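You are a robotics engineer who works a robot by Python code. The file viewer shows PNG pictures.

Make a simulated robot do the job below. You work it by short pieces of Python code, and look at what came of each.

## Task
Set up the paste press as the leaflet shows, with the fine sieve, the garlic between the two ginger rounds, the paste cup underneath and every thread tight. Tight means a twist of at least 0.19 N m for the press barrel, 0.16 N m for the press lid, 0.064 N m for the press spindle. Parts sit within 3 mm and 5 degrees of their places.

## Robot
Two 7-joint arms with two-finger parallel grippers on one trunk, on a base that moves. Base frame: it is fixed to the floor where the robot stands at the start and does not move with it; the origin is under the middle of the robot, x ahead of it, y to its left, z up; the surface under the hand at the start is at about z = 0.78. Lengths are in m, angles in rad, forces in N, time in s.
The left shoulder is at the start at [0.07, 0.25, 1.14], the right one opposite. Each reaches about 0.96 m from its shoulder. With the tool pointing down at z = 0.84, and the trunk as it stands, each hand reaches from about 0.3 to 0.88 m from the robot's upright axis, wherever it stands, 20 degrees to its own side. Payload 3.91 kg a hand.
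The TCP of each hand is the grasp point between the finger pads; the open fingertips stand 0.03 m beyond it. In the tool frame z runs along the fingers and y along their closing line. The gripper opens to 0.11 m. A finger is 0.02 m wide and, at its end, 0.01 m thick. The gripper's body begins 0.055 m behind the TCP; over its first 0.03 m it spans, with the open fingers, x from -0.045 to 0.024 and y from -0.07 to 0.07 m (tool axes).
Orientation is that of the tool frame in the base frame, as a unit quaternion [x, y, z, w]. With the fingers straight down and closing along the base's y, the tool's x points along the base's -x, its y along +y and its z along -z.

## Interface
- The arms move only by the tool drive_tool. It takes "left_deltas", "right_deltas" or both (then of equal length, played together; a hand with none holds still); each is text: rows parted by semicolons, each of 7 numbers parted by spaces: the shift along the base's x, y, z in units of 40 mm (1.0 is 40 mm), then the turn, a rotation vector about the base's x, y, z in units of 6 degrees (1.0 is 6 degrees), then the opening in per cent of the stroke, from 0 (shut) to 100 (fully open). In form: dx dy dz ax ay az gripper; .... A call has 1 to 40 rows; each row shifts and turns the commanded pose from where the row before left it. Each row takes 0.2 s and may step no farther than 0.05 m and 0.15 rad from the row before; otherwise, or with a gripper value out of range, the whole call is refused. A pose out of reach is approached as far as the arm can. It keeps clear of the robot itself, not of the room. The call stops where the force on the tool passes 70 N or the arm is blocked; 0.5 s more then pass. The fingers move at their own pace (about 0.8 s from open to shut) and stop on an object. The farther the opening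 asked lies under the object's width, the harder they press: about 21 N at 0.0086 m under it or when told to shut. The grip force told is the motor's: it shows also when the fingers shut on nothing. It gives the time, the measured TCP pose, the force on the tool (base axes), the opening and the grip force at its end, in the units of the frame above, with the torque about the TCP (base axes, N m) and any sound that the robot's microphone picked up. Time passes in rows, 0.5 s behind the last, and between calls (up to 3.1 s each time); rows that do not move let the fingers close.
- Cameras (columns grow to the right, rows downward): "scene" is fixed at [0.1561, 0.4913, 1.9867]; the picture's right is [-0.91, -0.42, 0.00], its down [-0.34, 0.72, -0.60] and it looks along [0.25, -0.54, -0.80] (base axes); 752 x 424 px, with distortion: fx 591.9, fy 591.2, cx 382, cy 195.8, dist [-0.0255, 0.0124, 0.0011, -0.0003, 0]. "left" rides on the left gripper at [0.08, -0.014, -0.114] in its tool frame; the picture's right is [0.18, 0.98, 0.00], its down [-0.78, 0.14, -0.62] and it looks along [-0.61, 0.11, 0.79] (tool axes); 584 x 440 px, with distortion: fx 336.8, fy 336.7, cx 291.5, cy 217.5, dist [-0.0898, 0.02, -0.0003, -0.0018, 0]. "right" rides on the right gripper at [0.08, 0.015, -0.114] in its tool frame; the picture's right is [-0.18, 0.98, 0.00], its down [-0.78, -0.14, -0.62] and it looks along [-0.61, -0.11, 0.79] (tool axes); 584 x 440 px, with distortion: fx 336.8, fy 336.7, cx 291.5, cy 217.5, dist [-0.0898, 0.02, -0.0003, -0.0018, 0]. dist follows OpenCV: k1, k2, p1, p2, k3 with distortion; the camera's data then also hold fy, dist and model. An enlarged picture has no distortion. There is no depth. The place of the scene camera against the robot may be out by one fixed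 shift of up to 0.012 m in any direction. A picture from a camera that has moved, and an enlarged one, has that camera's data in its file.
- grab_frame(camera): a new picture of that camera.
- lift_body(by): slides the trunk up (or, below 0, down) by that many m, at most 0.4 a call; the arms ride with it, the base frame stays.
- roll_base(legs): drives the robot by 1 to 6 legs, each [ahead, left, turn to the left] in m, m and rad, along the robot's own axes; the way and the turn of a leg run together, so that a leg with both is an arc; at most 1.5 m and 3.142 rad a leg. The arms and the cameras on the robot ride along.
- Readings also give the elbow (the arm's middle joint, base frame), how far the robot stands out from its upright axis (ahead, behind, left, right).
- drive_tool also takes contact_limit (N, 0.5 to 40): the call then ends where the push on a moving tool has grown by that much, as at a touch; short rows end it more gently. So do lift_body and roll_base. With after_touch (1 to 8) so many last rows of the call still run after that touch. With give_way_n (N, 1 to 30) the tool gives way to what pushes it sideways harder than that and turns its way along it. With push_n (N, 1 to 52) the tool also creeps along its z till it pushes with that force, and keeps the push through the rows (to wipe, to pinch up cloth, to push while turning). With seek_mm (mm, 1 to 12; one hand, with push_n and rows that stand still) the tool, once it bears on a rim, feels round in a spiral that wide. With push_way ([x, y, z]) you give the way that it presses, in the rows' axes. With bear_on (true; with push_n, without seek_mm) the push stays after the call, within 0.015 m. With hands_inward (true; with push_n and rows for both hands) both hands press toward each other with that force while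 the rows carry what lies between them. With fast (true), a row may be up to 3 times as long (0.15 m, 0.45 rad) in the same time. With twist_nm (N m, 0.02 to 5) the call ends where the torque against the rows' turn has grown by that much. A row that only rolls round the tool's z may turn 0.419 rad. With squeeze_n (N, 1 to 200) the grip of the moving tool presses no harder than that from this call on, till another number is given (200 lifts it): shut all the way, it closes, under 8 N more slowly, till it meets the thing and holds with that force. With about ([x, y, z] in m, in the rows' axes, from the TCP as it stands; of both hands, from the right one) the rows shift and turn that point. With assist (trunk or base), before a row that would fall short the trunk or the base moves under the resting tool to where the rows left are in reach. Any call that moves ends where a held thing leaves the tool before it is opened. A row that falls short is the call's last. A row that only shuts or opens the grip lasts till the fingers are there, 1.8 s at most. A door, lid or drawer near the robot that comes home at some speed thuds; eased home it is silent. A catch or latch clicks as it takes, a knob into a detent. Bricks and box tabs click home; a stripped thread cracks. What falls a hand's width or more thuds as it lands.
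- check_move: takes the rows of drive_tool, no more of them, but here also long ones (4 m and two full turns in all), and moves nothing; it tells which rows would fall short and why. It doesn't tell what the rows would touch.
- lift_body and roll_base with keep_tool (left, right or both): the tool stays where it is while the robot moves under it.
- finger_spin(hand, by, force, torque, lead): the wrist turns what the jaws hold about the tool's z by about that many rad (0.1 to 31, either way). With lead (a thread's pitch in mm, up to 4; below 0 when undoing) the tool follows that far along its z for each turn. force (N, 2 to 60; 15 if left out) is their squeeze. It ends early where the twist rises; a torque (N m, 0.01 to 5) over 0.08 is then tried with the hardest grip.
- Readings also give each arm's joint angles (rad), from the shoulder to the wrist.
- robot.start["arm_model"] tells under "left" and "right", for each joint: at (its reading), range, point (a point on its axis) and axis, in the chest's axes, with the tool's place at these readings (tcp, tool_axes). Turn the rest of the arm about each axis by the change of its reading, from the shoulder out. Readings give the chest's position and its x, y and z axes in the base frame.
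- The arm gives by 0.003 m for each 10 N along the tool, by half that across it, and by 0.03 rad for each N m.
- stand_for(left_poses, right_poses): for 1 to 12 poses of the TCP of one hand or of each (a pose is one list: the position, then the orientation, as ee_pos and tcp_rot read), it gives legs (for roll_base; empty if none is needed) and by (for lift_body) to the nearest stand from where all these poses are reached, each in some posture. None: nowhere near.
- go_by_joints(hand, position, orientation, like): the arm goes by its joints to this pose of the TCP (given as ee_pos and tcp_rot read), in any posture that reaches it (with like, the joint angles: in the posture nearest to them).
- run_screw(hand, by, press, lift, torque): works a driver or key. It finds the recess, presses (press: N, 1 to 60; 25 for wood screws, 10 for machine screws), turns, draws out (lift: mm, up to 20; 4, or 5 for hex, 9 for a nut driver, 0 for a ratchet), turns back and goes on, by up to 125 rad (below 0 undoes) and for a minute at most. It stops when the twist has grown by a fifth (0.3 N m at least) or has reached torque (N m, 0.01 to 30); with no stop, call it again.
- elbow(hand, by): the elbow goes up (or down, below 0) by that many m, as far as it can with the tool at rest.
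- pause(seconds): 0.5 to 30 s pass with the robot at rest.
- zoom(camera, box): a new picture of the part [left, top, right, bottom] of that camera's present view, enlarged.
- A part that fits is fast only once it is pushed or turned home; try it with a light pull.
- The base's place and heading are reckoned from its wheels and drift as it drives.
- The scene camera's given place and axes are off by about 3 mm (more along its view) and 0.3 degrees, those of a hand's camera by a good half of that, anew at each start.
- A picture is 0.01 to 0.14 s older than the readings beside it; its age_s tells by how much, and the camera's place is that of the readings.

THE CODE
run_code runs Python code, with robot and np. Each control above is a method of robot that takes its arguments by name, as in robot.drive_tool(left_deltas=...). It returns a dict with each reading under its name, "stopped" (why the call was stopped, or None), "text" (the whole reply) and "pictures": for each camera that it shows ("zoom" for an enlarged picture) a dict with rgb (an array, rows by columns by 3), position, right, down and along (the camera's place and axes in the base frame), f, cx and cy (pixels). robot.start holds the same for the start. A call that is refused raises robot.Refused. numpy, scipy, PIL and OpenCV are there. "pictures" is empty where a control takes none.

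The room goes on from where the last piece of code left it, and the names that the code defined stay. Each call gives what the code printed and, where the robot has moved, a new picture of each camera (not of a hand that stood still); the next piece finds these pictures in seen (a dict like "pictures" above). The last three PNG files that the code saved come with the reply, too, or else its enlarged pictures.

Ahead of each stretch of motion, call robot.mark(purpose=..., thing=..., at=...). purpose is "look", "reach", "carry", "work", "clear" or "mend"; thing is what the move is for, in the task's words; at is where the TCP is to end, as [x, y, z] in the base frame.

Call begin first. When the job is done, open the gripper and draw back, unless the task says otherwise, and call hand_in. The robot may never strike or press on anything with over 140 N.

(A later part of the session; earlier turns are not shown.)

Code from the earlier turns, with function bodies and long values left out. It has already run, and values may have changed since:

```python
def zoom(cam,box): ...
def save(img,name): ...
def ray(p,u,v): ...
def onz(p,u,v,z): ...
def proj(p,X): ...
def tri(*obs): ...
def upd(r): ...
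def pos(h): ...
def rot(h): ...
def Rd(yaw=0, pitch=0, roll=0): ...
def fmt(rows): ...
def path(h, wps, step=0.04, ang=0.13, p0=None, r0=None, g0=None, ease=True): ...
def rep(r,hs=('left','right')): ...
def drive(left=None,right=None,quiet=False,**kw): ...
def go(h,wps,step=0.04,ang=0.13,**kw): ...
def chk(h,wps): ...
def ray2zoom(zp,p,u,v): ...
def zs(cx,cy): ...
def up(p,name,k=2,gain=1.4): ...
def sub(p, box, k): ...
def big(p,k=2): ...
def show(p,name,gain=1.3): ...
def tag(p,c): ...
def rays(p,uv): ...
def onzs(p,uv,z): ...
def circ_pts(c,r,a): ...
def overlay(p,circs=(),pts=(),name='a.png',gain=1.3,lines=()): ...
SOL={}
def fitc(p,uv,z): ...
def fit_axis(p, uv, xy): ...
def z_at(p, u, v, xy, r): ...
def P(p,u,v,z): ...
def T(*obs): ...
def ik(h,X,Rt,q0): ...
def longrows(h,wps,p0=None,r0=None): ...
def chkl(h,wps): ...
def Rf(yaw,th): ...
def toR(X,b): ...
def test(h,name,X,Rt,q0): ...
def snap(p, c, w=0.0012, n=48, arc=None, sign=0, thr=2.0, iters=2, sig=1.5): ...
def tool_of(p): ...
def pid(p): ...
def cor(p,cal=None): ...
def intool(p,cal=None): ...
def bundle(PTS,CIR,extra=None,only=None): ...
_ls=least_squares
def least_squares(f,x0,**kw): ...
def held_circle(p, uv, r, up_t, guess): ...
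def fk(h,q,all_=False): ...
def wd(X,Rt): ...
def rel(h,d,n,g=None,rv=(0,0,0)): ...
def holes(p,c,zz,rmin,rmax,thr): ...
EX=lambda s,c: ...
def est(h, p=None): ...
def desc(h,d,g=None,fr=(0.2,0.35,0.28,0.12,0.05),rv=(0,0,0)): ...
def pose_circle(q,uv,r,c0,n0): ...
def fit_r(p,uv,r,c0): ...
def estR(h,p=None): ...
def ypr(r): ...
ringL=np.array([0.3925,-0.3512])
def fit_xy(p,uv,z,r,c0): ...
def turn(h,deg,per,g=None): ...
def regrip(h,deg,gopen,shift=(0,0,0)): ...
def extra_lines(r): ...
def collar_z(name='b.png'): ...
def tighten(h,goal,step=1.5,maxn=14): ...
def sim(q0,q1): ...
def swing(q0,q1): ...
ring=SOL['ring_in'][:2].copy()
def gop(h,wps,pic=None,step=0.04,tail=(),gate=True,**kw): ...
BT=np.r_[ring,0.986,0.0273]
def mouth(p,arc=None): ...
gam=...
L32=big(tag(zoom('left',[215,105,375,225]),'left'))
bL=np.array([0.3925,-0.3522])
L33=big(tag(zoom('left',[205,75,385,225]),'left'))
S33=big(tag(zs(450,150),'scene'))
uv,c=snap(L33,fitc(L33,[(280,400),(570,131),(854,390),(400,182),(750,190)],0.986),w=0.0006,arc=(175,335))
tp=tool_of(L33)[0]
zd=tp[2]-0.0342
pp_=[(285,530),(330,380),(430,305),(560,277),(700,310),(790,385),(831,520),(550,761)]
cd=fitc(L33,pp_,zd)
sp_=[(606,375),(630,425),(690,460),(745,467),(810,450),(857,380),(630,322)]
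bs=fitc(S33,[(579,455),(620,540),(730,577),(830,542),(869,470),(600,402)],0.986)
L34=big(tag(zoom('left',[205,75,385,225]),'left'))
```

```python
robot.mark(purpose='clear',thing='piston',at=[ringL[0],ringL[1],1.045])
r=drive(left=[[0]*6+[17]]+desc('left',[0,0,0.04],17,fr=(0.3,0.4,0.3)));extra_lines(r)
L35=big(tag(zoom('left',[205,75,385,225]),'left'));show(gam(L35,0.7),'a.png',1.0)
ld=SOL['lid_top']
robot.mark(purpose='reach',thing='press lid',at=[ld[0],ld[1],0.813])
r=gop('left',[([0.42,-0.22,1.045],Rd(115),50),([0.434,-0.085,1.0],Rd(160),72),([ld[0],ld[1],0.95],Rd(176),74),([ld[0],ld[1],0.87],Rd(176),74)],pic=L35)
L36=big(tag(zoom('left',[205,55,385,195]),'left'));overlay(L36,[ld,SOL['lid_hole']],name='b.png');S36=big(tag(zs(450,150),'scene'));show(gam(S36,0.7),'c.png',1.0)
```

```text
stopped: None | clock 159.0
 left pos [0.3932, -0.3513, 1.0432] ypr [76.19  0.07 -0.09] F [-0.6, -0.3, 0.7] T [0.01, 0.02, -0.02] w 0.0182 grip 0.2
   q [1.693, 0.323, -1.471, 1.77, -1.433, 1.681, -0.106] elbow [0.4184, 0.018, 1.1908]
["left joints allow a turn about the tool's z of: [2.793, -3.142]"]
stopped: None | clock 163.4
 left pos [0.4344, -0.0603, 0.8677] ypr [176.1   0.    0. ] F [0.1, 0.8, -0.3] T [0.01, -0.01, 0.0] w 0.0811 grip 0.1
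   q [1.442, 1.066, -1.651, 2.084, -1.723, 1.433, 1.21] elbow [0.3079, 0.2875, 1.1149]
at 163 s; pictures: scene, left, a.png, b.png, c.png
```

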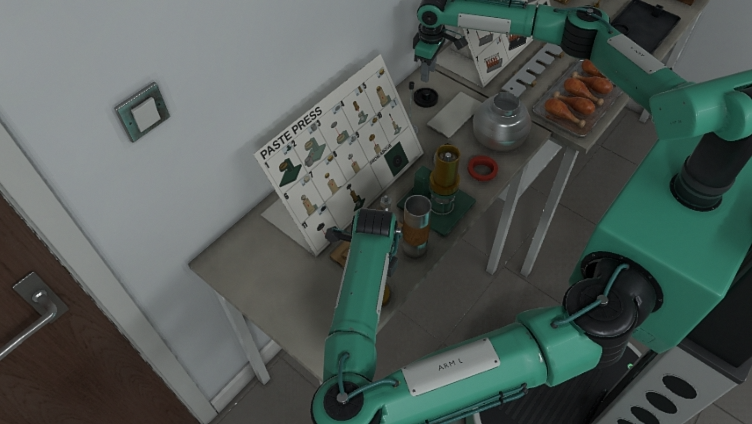

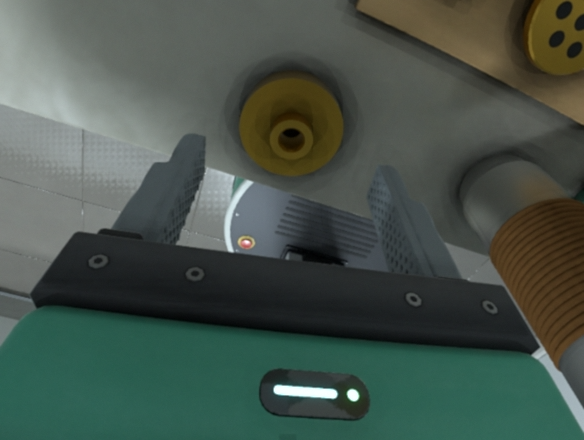

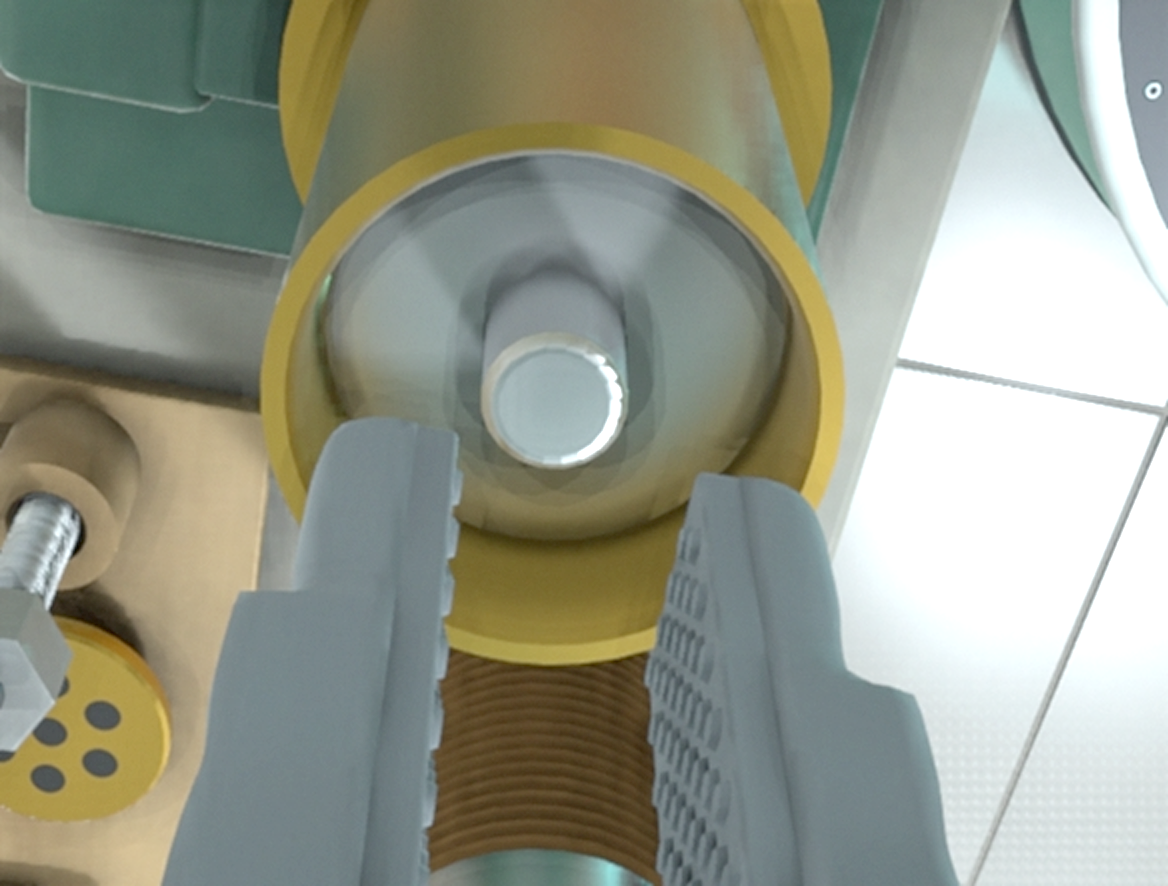

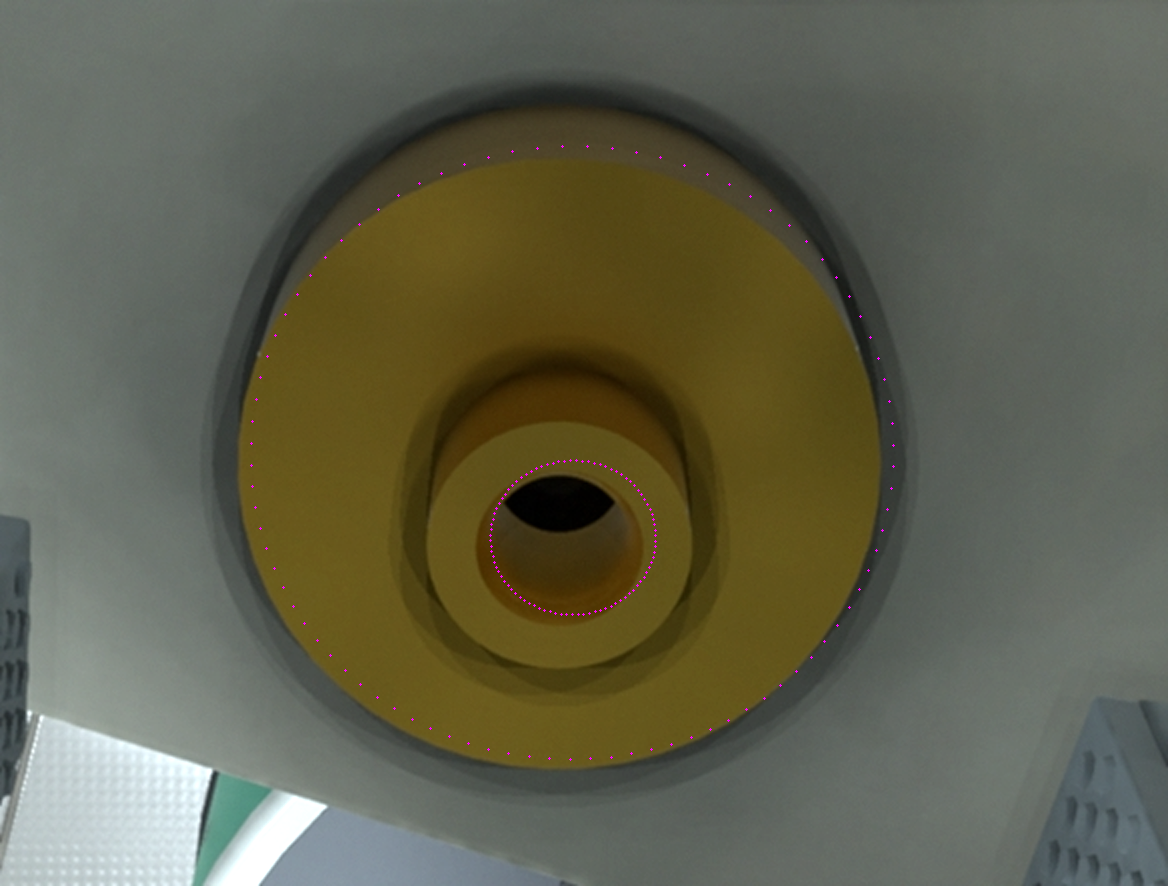

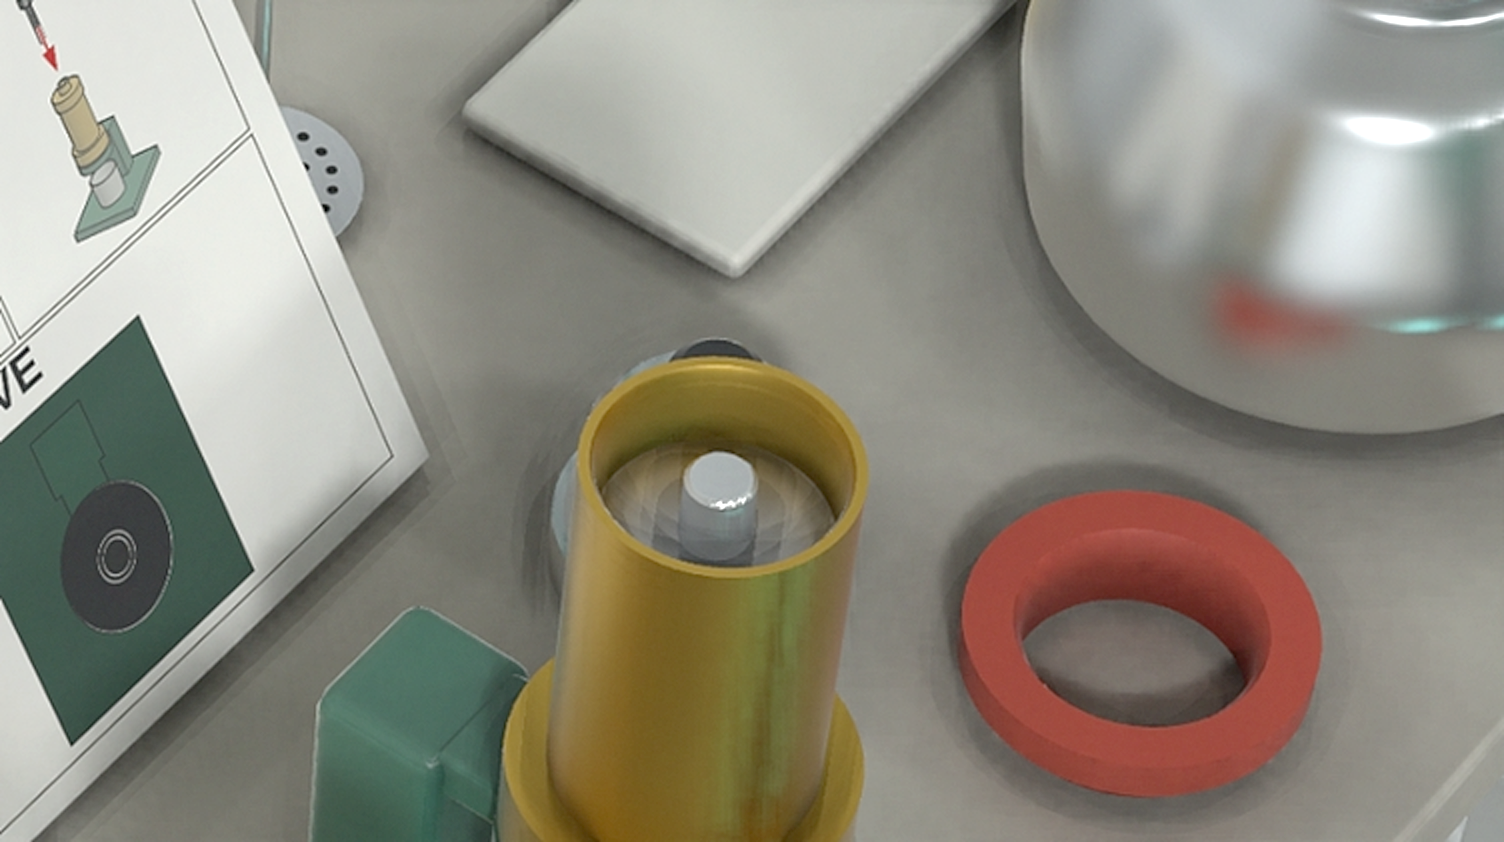

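```python
c=fitc(L35,[(261,395),(555,123),(844,400),(555,665)],0.986);print('piston stem',P(L35,555,404,0.9825)[:2]-c[:2],P(S36,720,479,0.9825)[:2]-bs[:2])
lpts=[(239,465),(562,157),(881,460),(560,770)]
uv,cl=snap(L36,fitc(L36,lpts,0.7958),w=0.0005);print(cl,fit_r(L36,uv,0.0305,cl[:3]),fitc(L36,[(427,545),(560,421),(692,545),(560,668)],0.8083))
tp=tool_of(L36)[0];d=np.r_[cl[:2],0.8135]-tp;rv=np.degrees((Rd(176)*estR('left',L36).inv()).as_rotvec());print(d,rv)
r=drive(left=desc('left',d,70,rv=rv)+[[0]*6+[70],[0]*6+[0]],squeeze_n=200)
L37=big(tag(zoom('left',[195,85,395,245]),'left'));show(L37,'a.png',1.4)
if 0.056<r['left_gripper_width']<0.064:
    robot.mark(purpose='carry',thing='press lid',at=[ringL[0],ringL[1],1.015])
    r=gop('left',[([0.435,-0.062,0.94],Rd(180),0),([0.425,-0.15,1.035],Rd(200),0),([0.40,-0.315,1.055],Rd(228),0),([0.3928,-0.3525,1.036],Rd(232),0,0.022)],pic=L37,step=0.038)
    L38=big(tag(zoom('left',[185,45,405,245]),'left'));S38=big(tag(zs(450,150),'scene'))
    show(L38,'b.png',1.4);overlay(S38,[BT],name='c.png',gain=1.6)
```

```text
piston stem [-0.0002  0.0002] [0.     0.0004]
[ 0.4348 -0.0587  0.7958  0.0306] (array([ 0.435 , -0.0586,  0.7962]), np.float64(9e-05)) [ 0.4348 -0.0587  0.8083  0.0121]
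[-0.0006 -0.0003 -0.0568] [-0.024  -0.0239 -0.0403]
stopped: None | clock 165.7
 left pos [0.4355, -0.0616, 0.8121] ypr [176.1   -0.35  -0.1 ] F [-0.5, 0.2, -0.2] T [0.05, -0.05, 0.03] w 0.0607 grip 21.0
   q [1.401, 1.038, -1.735, 2.044, -1.792, 1.339, 1.216] elbow [0.3116, 0.2797, 1.0954]
stopped: None | clock 169.7
 left pos [0.3924, -0.3528, 1.0366] ypr [-128.05    0.31   -0.11] F [-0.6, -0.9, -2.1] T [-0.01, 0.0, 0.01] w 0.0607 grip 21.6
   q [1.78, 0.321, -1.571, 1.765, -1.368, 1.6, 2.599] elbow [0.4112, 0.0192, 1.2136]
at 170 s; pictures: scene, left, a.png, b.png, c.png
```

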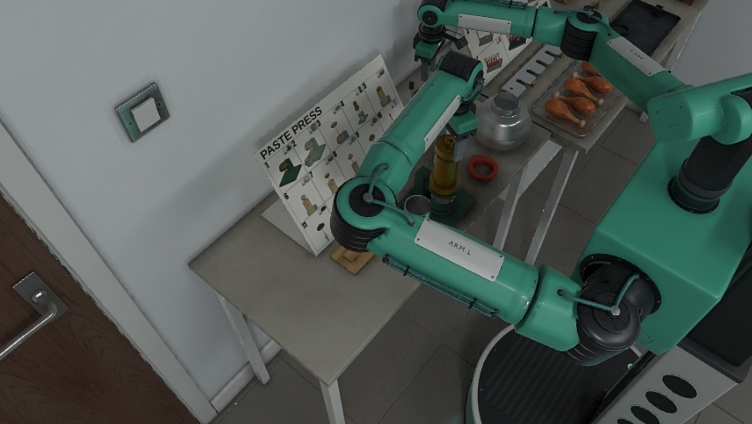

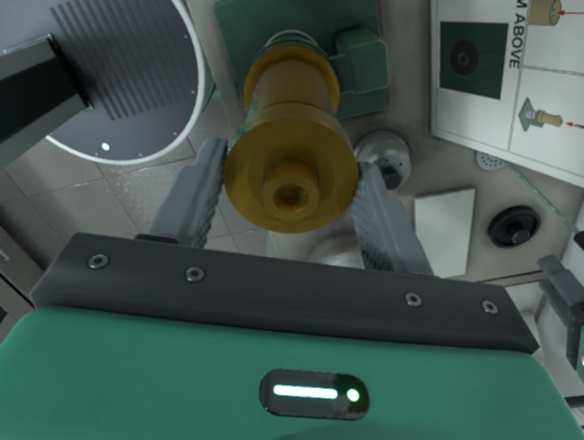

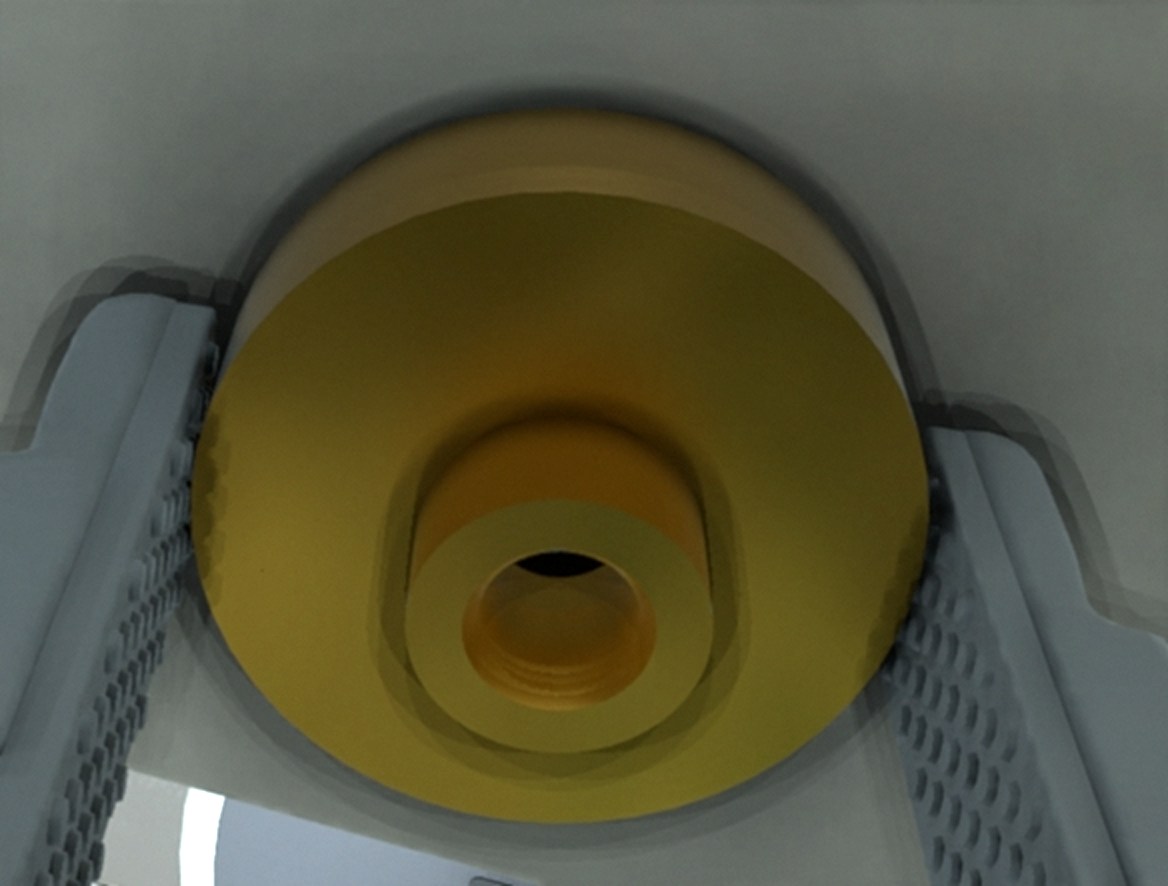

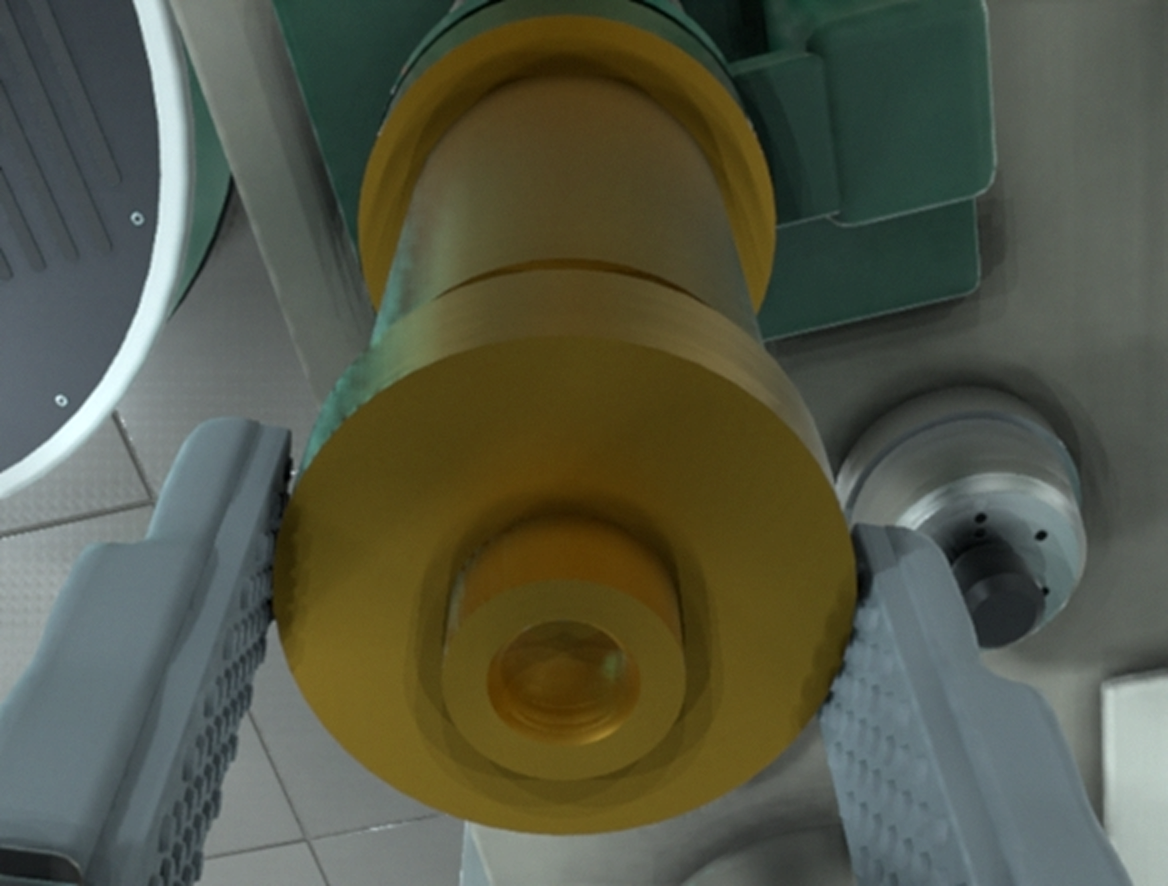

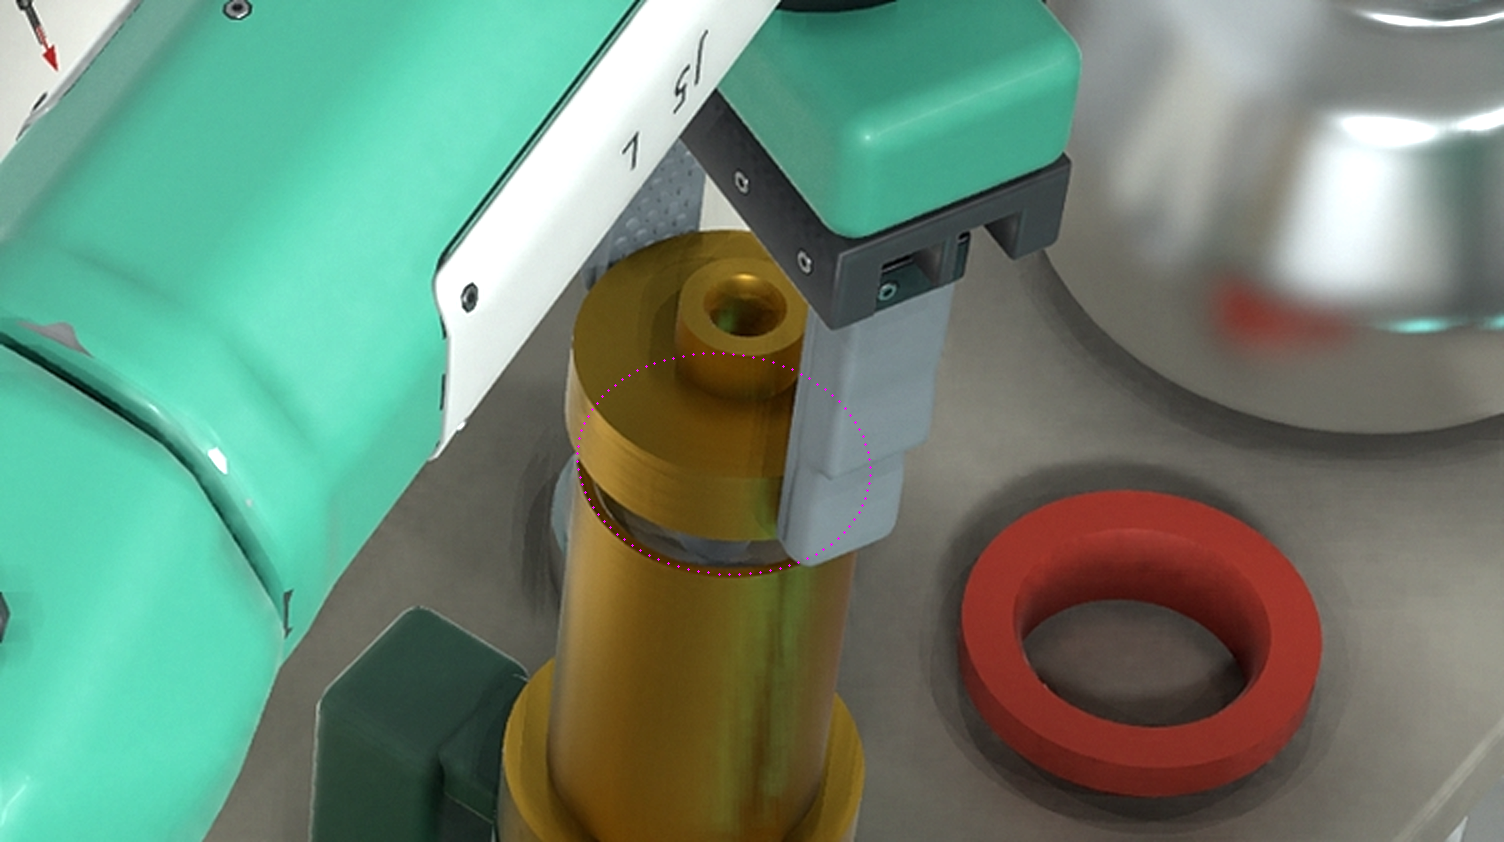

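```python
tp=tool_of(L38)[0];zl=tp[2]-0.0168
lp=[(274,580),(570,335),(857,585),(565,834),(380,395),(760,400)]
uv,cl=snap(L38,fitc(L38,lp,zl),w=0.0005);print(tp,cl,fit_r(L38,uv,0.0305,cl[:3]),pose_circle(cor(L38),uv,0.0305,cl[:3],[0,0,1]))
uvc,cc_=snap(L38,fitc(L38,[(359,225),(570,14),(776,225),(430,70),(720,80),(762,305)],0.8977),w=0.0006,arc=(-50,150));print('collar',cc_)
print('rim',fit_xy(L38,[(437,299),(500,268),(570,259),(640,269),(700,300)],0.986,0.0273,ring))
ls=[(574,335),(610,265),(715,229),(600,415),(660,465),(730,479),(780,474)]
for z in (zl-0.001,zl,zl+0.001): print(fitc(S38,ls,z)[:2]-bs[:2],P(S38,745,304,z+0.0125)[:2]-bs[:2])
print(ypr(estR('left',L38)))
```

```text
[ 0.3922 -0.3524  1.0359] [ 0.3922 -0.3522  1.0191  0.0303] (array([ 0.3919, -0.3528,  1.018 ]), np.float64(0.00015)) (array([ 0.392 , -0.3527,  1.0184]), array([-0.0055, -0.0054,  1.    ]), np.float64(9.548579153285594e-05))
collar [ 0.3922 -0.3531  0.8977  0.0357]
rim (array([ 0.3921, -0.3534]), np.float64(0.00011))
[-0.0001  0.0004] [-0.0001 -0.0002]
[-0.0004  0.0013] [-0.0004  0.0007]
[-0.0006  0.0022] [-0.0006  0.0016]
[-128.1     0.3    -0.11]
at 170 s; pictures: none, as the robot has not moved
```

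```python
Rn=estR('left',L38);dR=Rd(232)*Rn.inv();rv=np.degrees(dR.as_rotvec());low=Rn.apply([0,0,0.03]);sh=dR.apply(low)-low;print(rv,sh)
d=np.array([0.0002,-0.0006,0])-sh;d[2]=-0.009
r=drive(left=desc('left',d,fr=(0.6,0.4),rv=rv)+rel('left',[0,0,-0.02],9),contact_limit=4)
L39=big(tag(zoom('left',[185,45,405,245]),'left'));S39=big(tag(zs(450,150),'scene'));show(S39,'a.png',1.6)
tp=tool_of(L39)[0];zl=tp[2]-0.0172
uv,cl=snap(L39,fitc(L39,lp,zl),w=0.0005);print(tp,pose_circle(cor(L39),uv,0.0305,cl[:3],[0,0,1]))
uvc,cc_=snap(L39,np.r_[cl[:2],0.8977,0.0357],w=0.0012,arc=(-50,150));print('collar',cc_)
r=upd(robot.pause(seconds=0.5));print(r['left_wrist_force'],r['left_ft_torque'])
```

```text
[-0.3045  0.1003  0.1   ] [-0.0001 -0.0002 -0.    ]
stopped: stopped in row 8 (left hand): the force on the tool changed by as much as was asked; the commanded pose now lies on the row's line, as far along as the tool got | clock 171.8
 left pos [0.3928, -0.3525, 1.0184] ypr [-128.05   -0.26    0.  ] F [-0.8, 0.9, -0.9] T [0.03, 0.13, 0.03] w 0.0607 grip 21.4
   q [1.756, 0.325, -1.587, 1.775, -1.395, 1.576, 2.602] elbow [0.4142, 0.0215, 1.2008]
[ 0.3917 -0.3521  1.0199] (array([ 0.3916, -0.3524,  1.0024]), array([-0.0021, -0.0011,  1.    ]), np.float64(0.00016330622130121888))
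collar [ 0.3913 -0.3529  0.8977  0.0359]
[-2.0, 0.3, -0.2] [0.04, 0.16, 0.02]
at 172 s; pictures: scene, left, a.png
```

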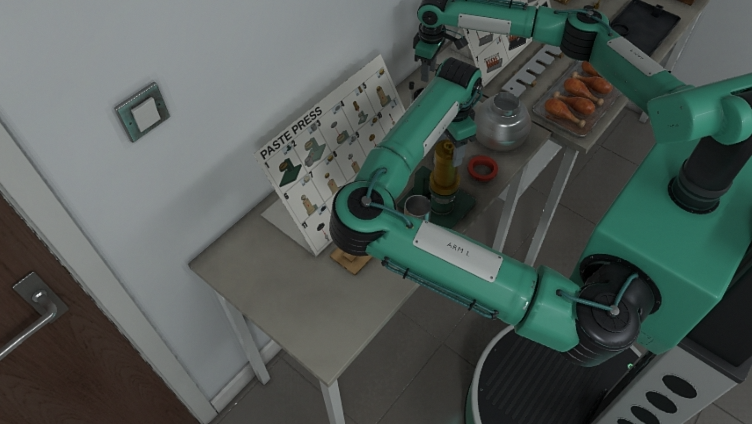

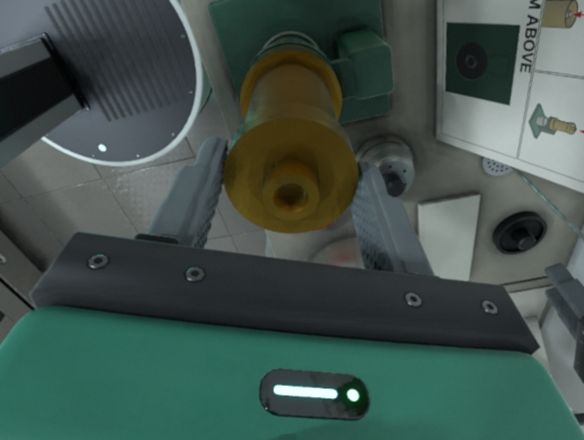

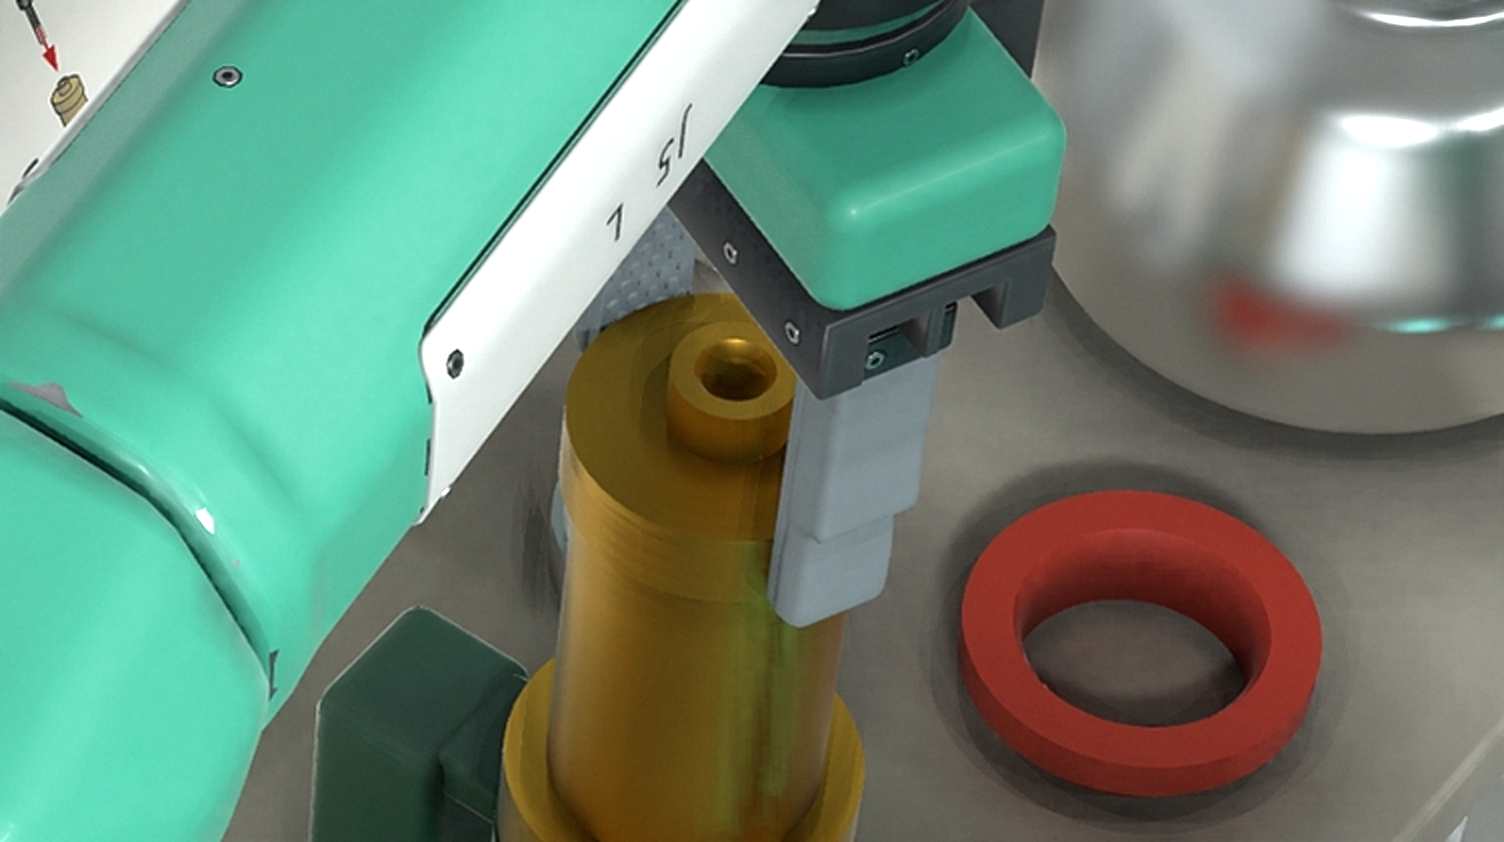

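```python
def lid_z(guess,name='a.png'):
    S=big(tag(zs(450,150),'scene'))
    uv,c=snap(S,np.r_[bs[:2],guess,0.0305],w=0.002,arc=(20,110),iters=1,n=30)
    q=cor(S);s=_ls(lambda x:np.linalg.norm(onzs(q,uv,x[0])[:,:2]-bs[:2],axis=1)-0.0305,[guess],loss='cauchy',f_scale=0.0003)
    overlay(S,[np.r_[bs[:2],s.x[0],0.0305],np.r_[bs[:2],s.x[0]+0.0125,0.0075]],name=name,gain=1.8);return s.x
robot.mark(purpose='work',thing='press lid',at=[ringL[0],ringL[1],1.01])
r=drive(left=turn('left',306,9),push_n=4,twist_nm=0.11);extra_lines(r)
print(lid_z(0.9995))
```

```text
stopped: None | clock 179.6
 left pos [0.394, -0.3534, 1.0151] ypr [-74.22  -0.07  -0.09] F [-1.0, 0.0, 2.3] T [-0.02, -0.07, 0.06] w 0.0607 grip 21.3
   q [1.588, 0.312, -1.4, 1.775, -1.522, 1.738, -2.721] elbow [0.4207, 0.0129, 1.1467]
["left joints allow a turn about the tool's z of: [0.175, -5.76]"]
[0.9977]
at 180 s; pictures: scene, left, a.png
```

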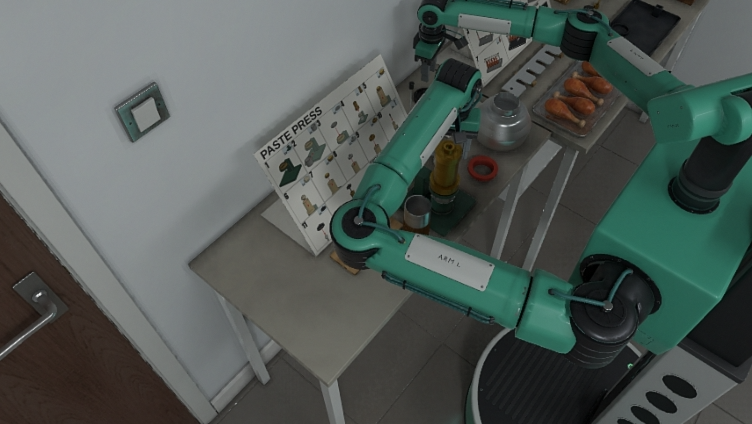

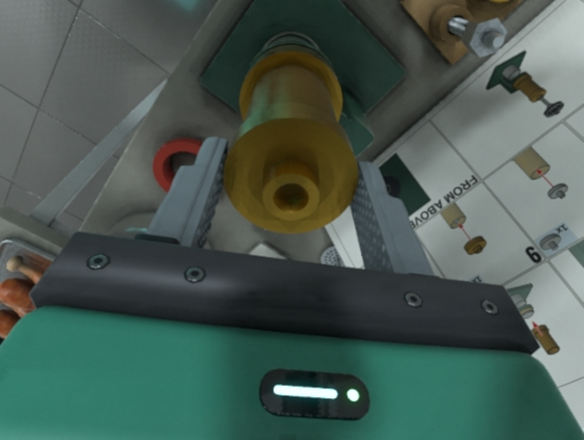

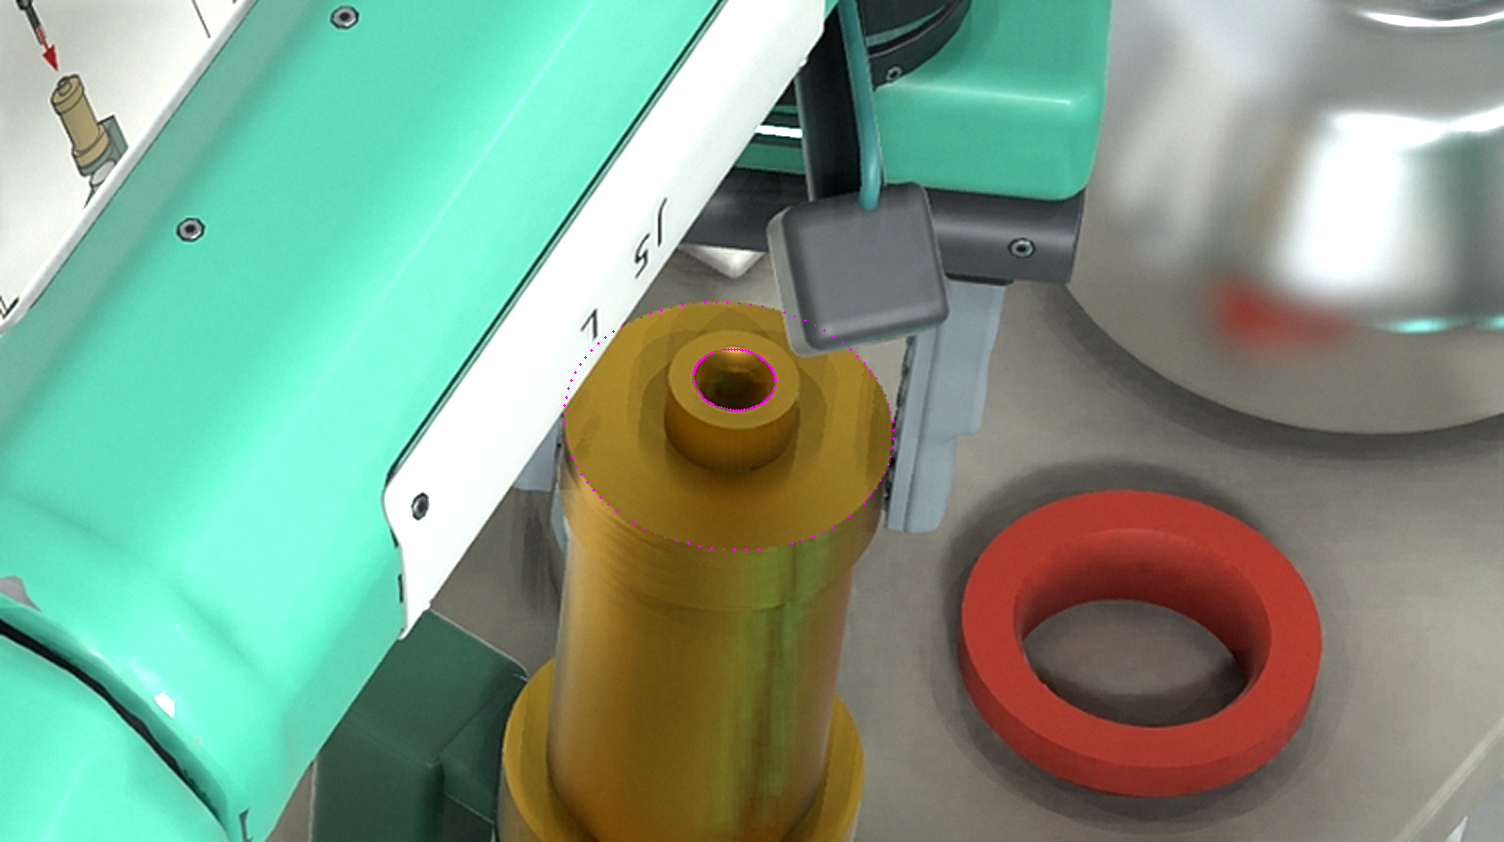

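```python
zl=0.9977
for k in range(2):
    r=regrip('left',300,67)
    r=drive(left=turn('left',297,9 if k==0 else 8),push_n=4,twist_nm=0.11);extra_lines(r)
    zl=lid_z(zl-0.0022)[0];print(zl)
    if r['stopped'] or 'heard' in r: break
```

```text
stopped: None | clock 185.1
 left pos [0.3927, -0.3539, 1.015] ypr [-133.95   -0.15    0.06] F [-2.5, 1.2, 0.0] T [-0.08, -0.04, -0.01] w 0.0604 grip 20.9
   q [1.705, 0.325, -1.532, 1.775, -1.433, 1.621, 2.508] elbow [0.4173, 0.0164, 1.1866]
stopped: None | clock 192.1
 left pos [0.393, -0.3532, 1.0126] ypr [-71.04  -0.16  -0.03] F [-2.7, 0.2, 2.1] T [0.0, -0.01, 0.05] w 0.0604 grip 21.6
   q [1.578, 0.312, -1.391, 1.777, -1.532, 1.745, -2.667] elbow [0.4212, 0.0142, 1.1386]
["left joints allow a turn about the tool's z of: [0.175, -5.585]"]
0.9952354903695664
stopped: None | clock 196.9
 left pos [0.3923, -0.3533, 1.0121] ypr [-131.07    0.      0.  ] F [-1.5, 0.5, 0.7] T [-0.01, 0.0, 0.0] w 0.0603 grip 21.4
   q [1.67, 0.321, -1.499, 1.777, -1.463, 1.653, 2.564] elbow [0.4203, 0.0162, 1.171]
stopped: None | clock 204.8
 left pos [0.3934, -0.3537, 1.0075] ypr [-68.4   -0.09   0.06] F [0.6, -0.6, 2.7] T [-0.05, 0.0, 0.03] w 0.0603 grip 21.2
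   q [1.569, 0.312, -1.389, 1.78, -1.541, 1.747, -2.616] elbow [0.4199, 0.0115, 1.1336]
["left joints allow a turn about the tool's z of: [0.349, -5.585]"]
0.992732380351455
at 205 s; pictures: scene, left, a.png
```

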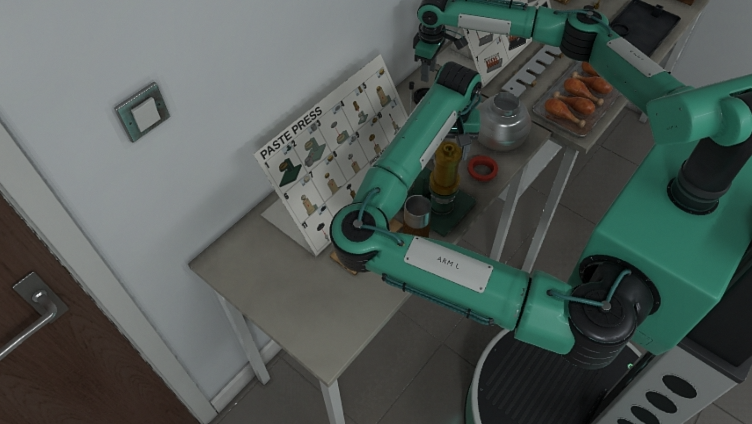

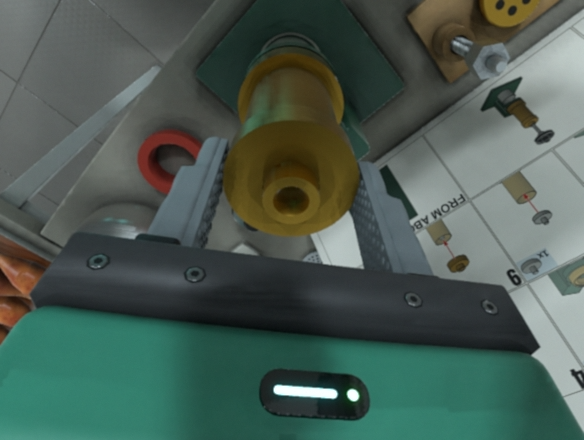

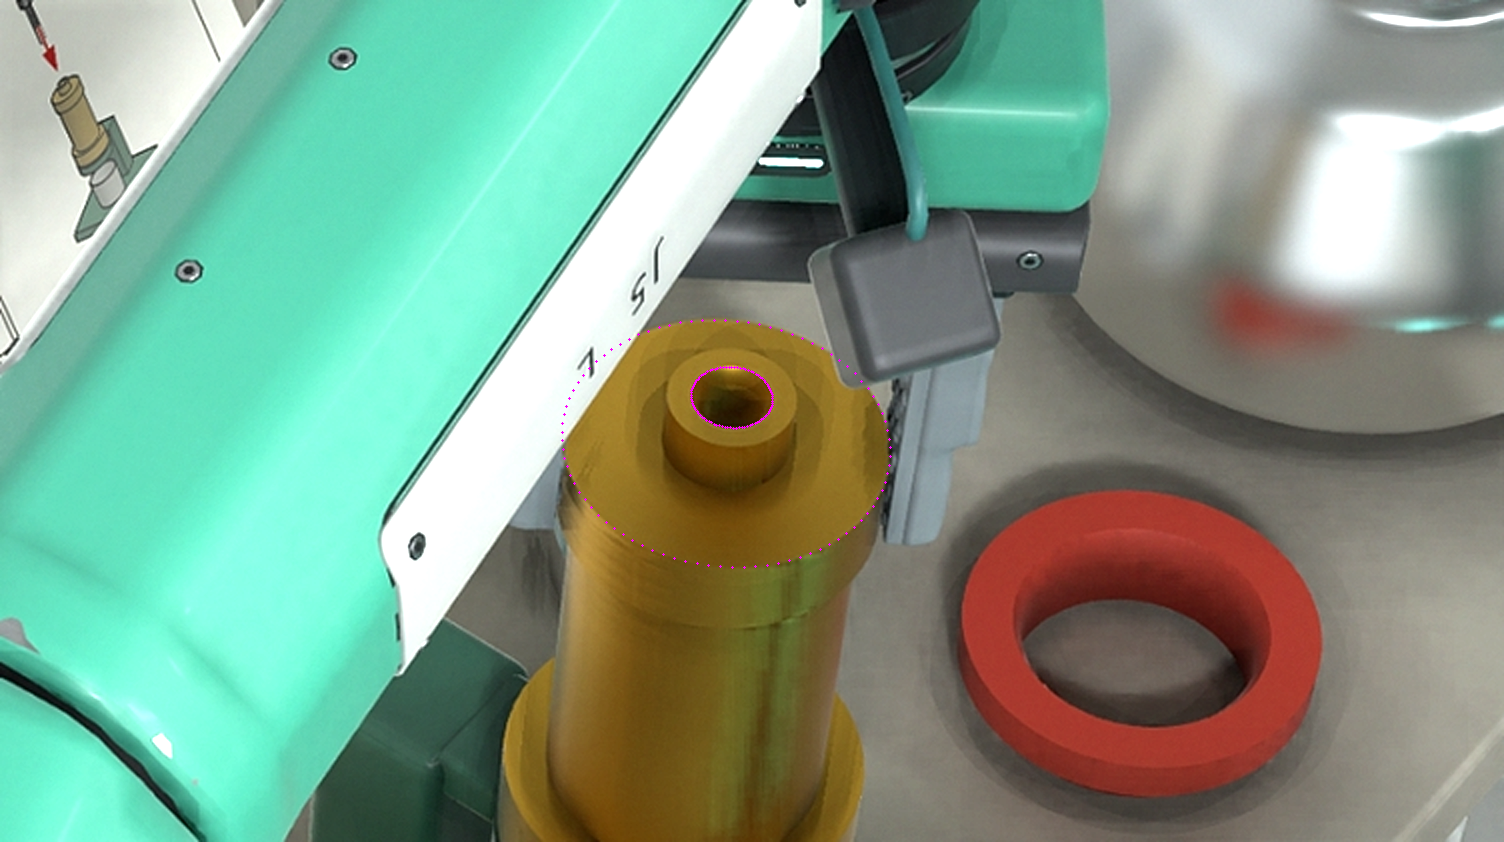

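```python
r=regrip('left',295,67)
r=drive(left=turn('left',280,7),push_n=4,twist_nm=0.11);extra_lines(r)
zl=lid_z(zl-0.0015)[0];print(zl)
```

```text
stopped: None | clock 209.4
 left pos [0.3926, -0.3535, 1.008] ypr [-132.97   -0.14    0.32] F [-3.7, 1.0, 0.2] T [-0.03, -0.03, -0.02] w 0.0603 grip 20.9
   q [1.606, 0.321, -1.452, 1.784, -1.517, 1.686, 2.534] elbow [0.421, 0.0173, 1.1555]
stopped: stopped in row 25 (left hand): the torque grew by the amount asked; the commanded pose is now the measured one | clock 214.8
 left pos [0.3926, -0.352, 1.0068] ypr [65.09 -0.18  0.29] F [-1.3, 1.1, -0.1] T [-0.01, -0.01, -0.16] w 0.0603 grip 21.3
   q [1.569, 0.316, -1.414, 1.778, -1.539, 1.728, -0.291] elbow [0.4206, 0.0144, 1.142]
["left joints allow a turn about the tool's z of: [2.618, -3.316]", 'stopped in row 25 (left hand): the torque grew by the amount asked; the commanded pose is now the measured one']
0.9914640079588989
at 215 s; pictures: scene, left, a.png
```

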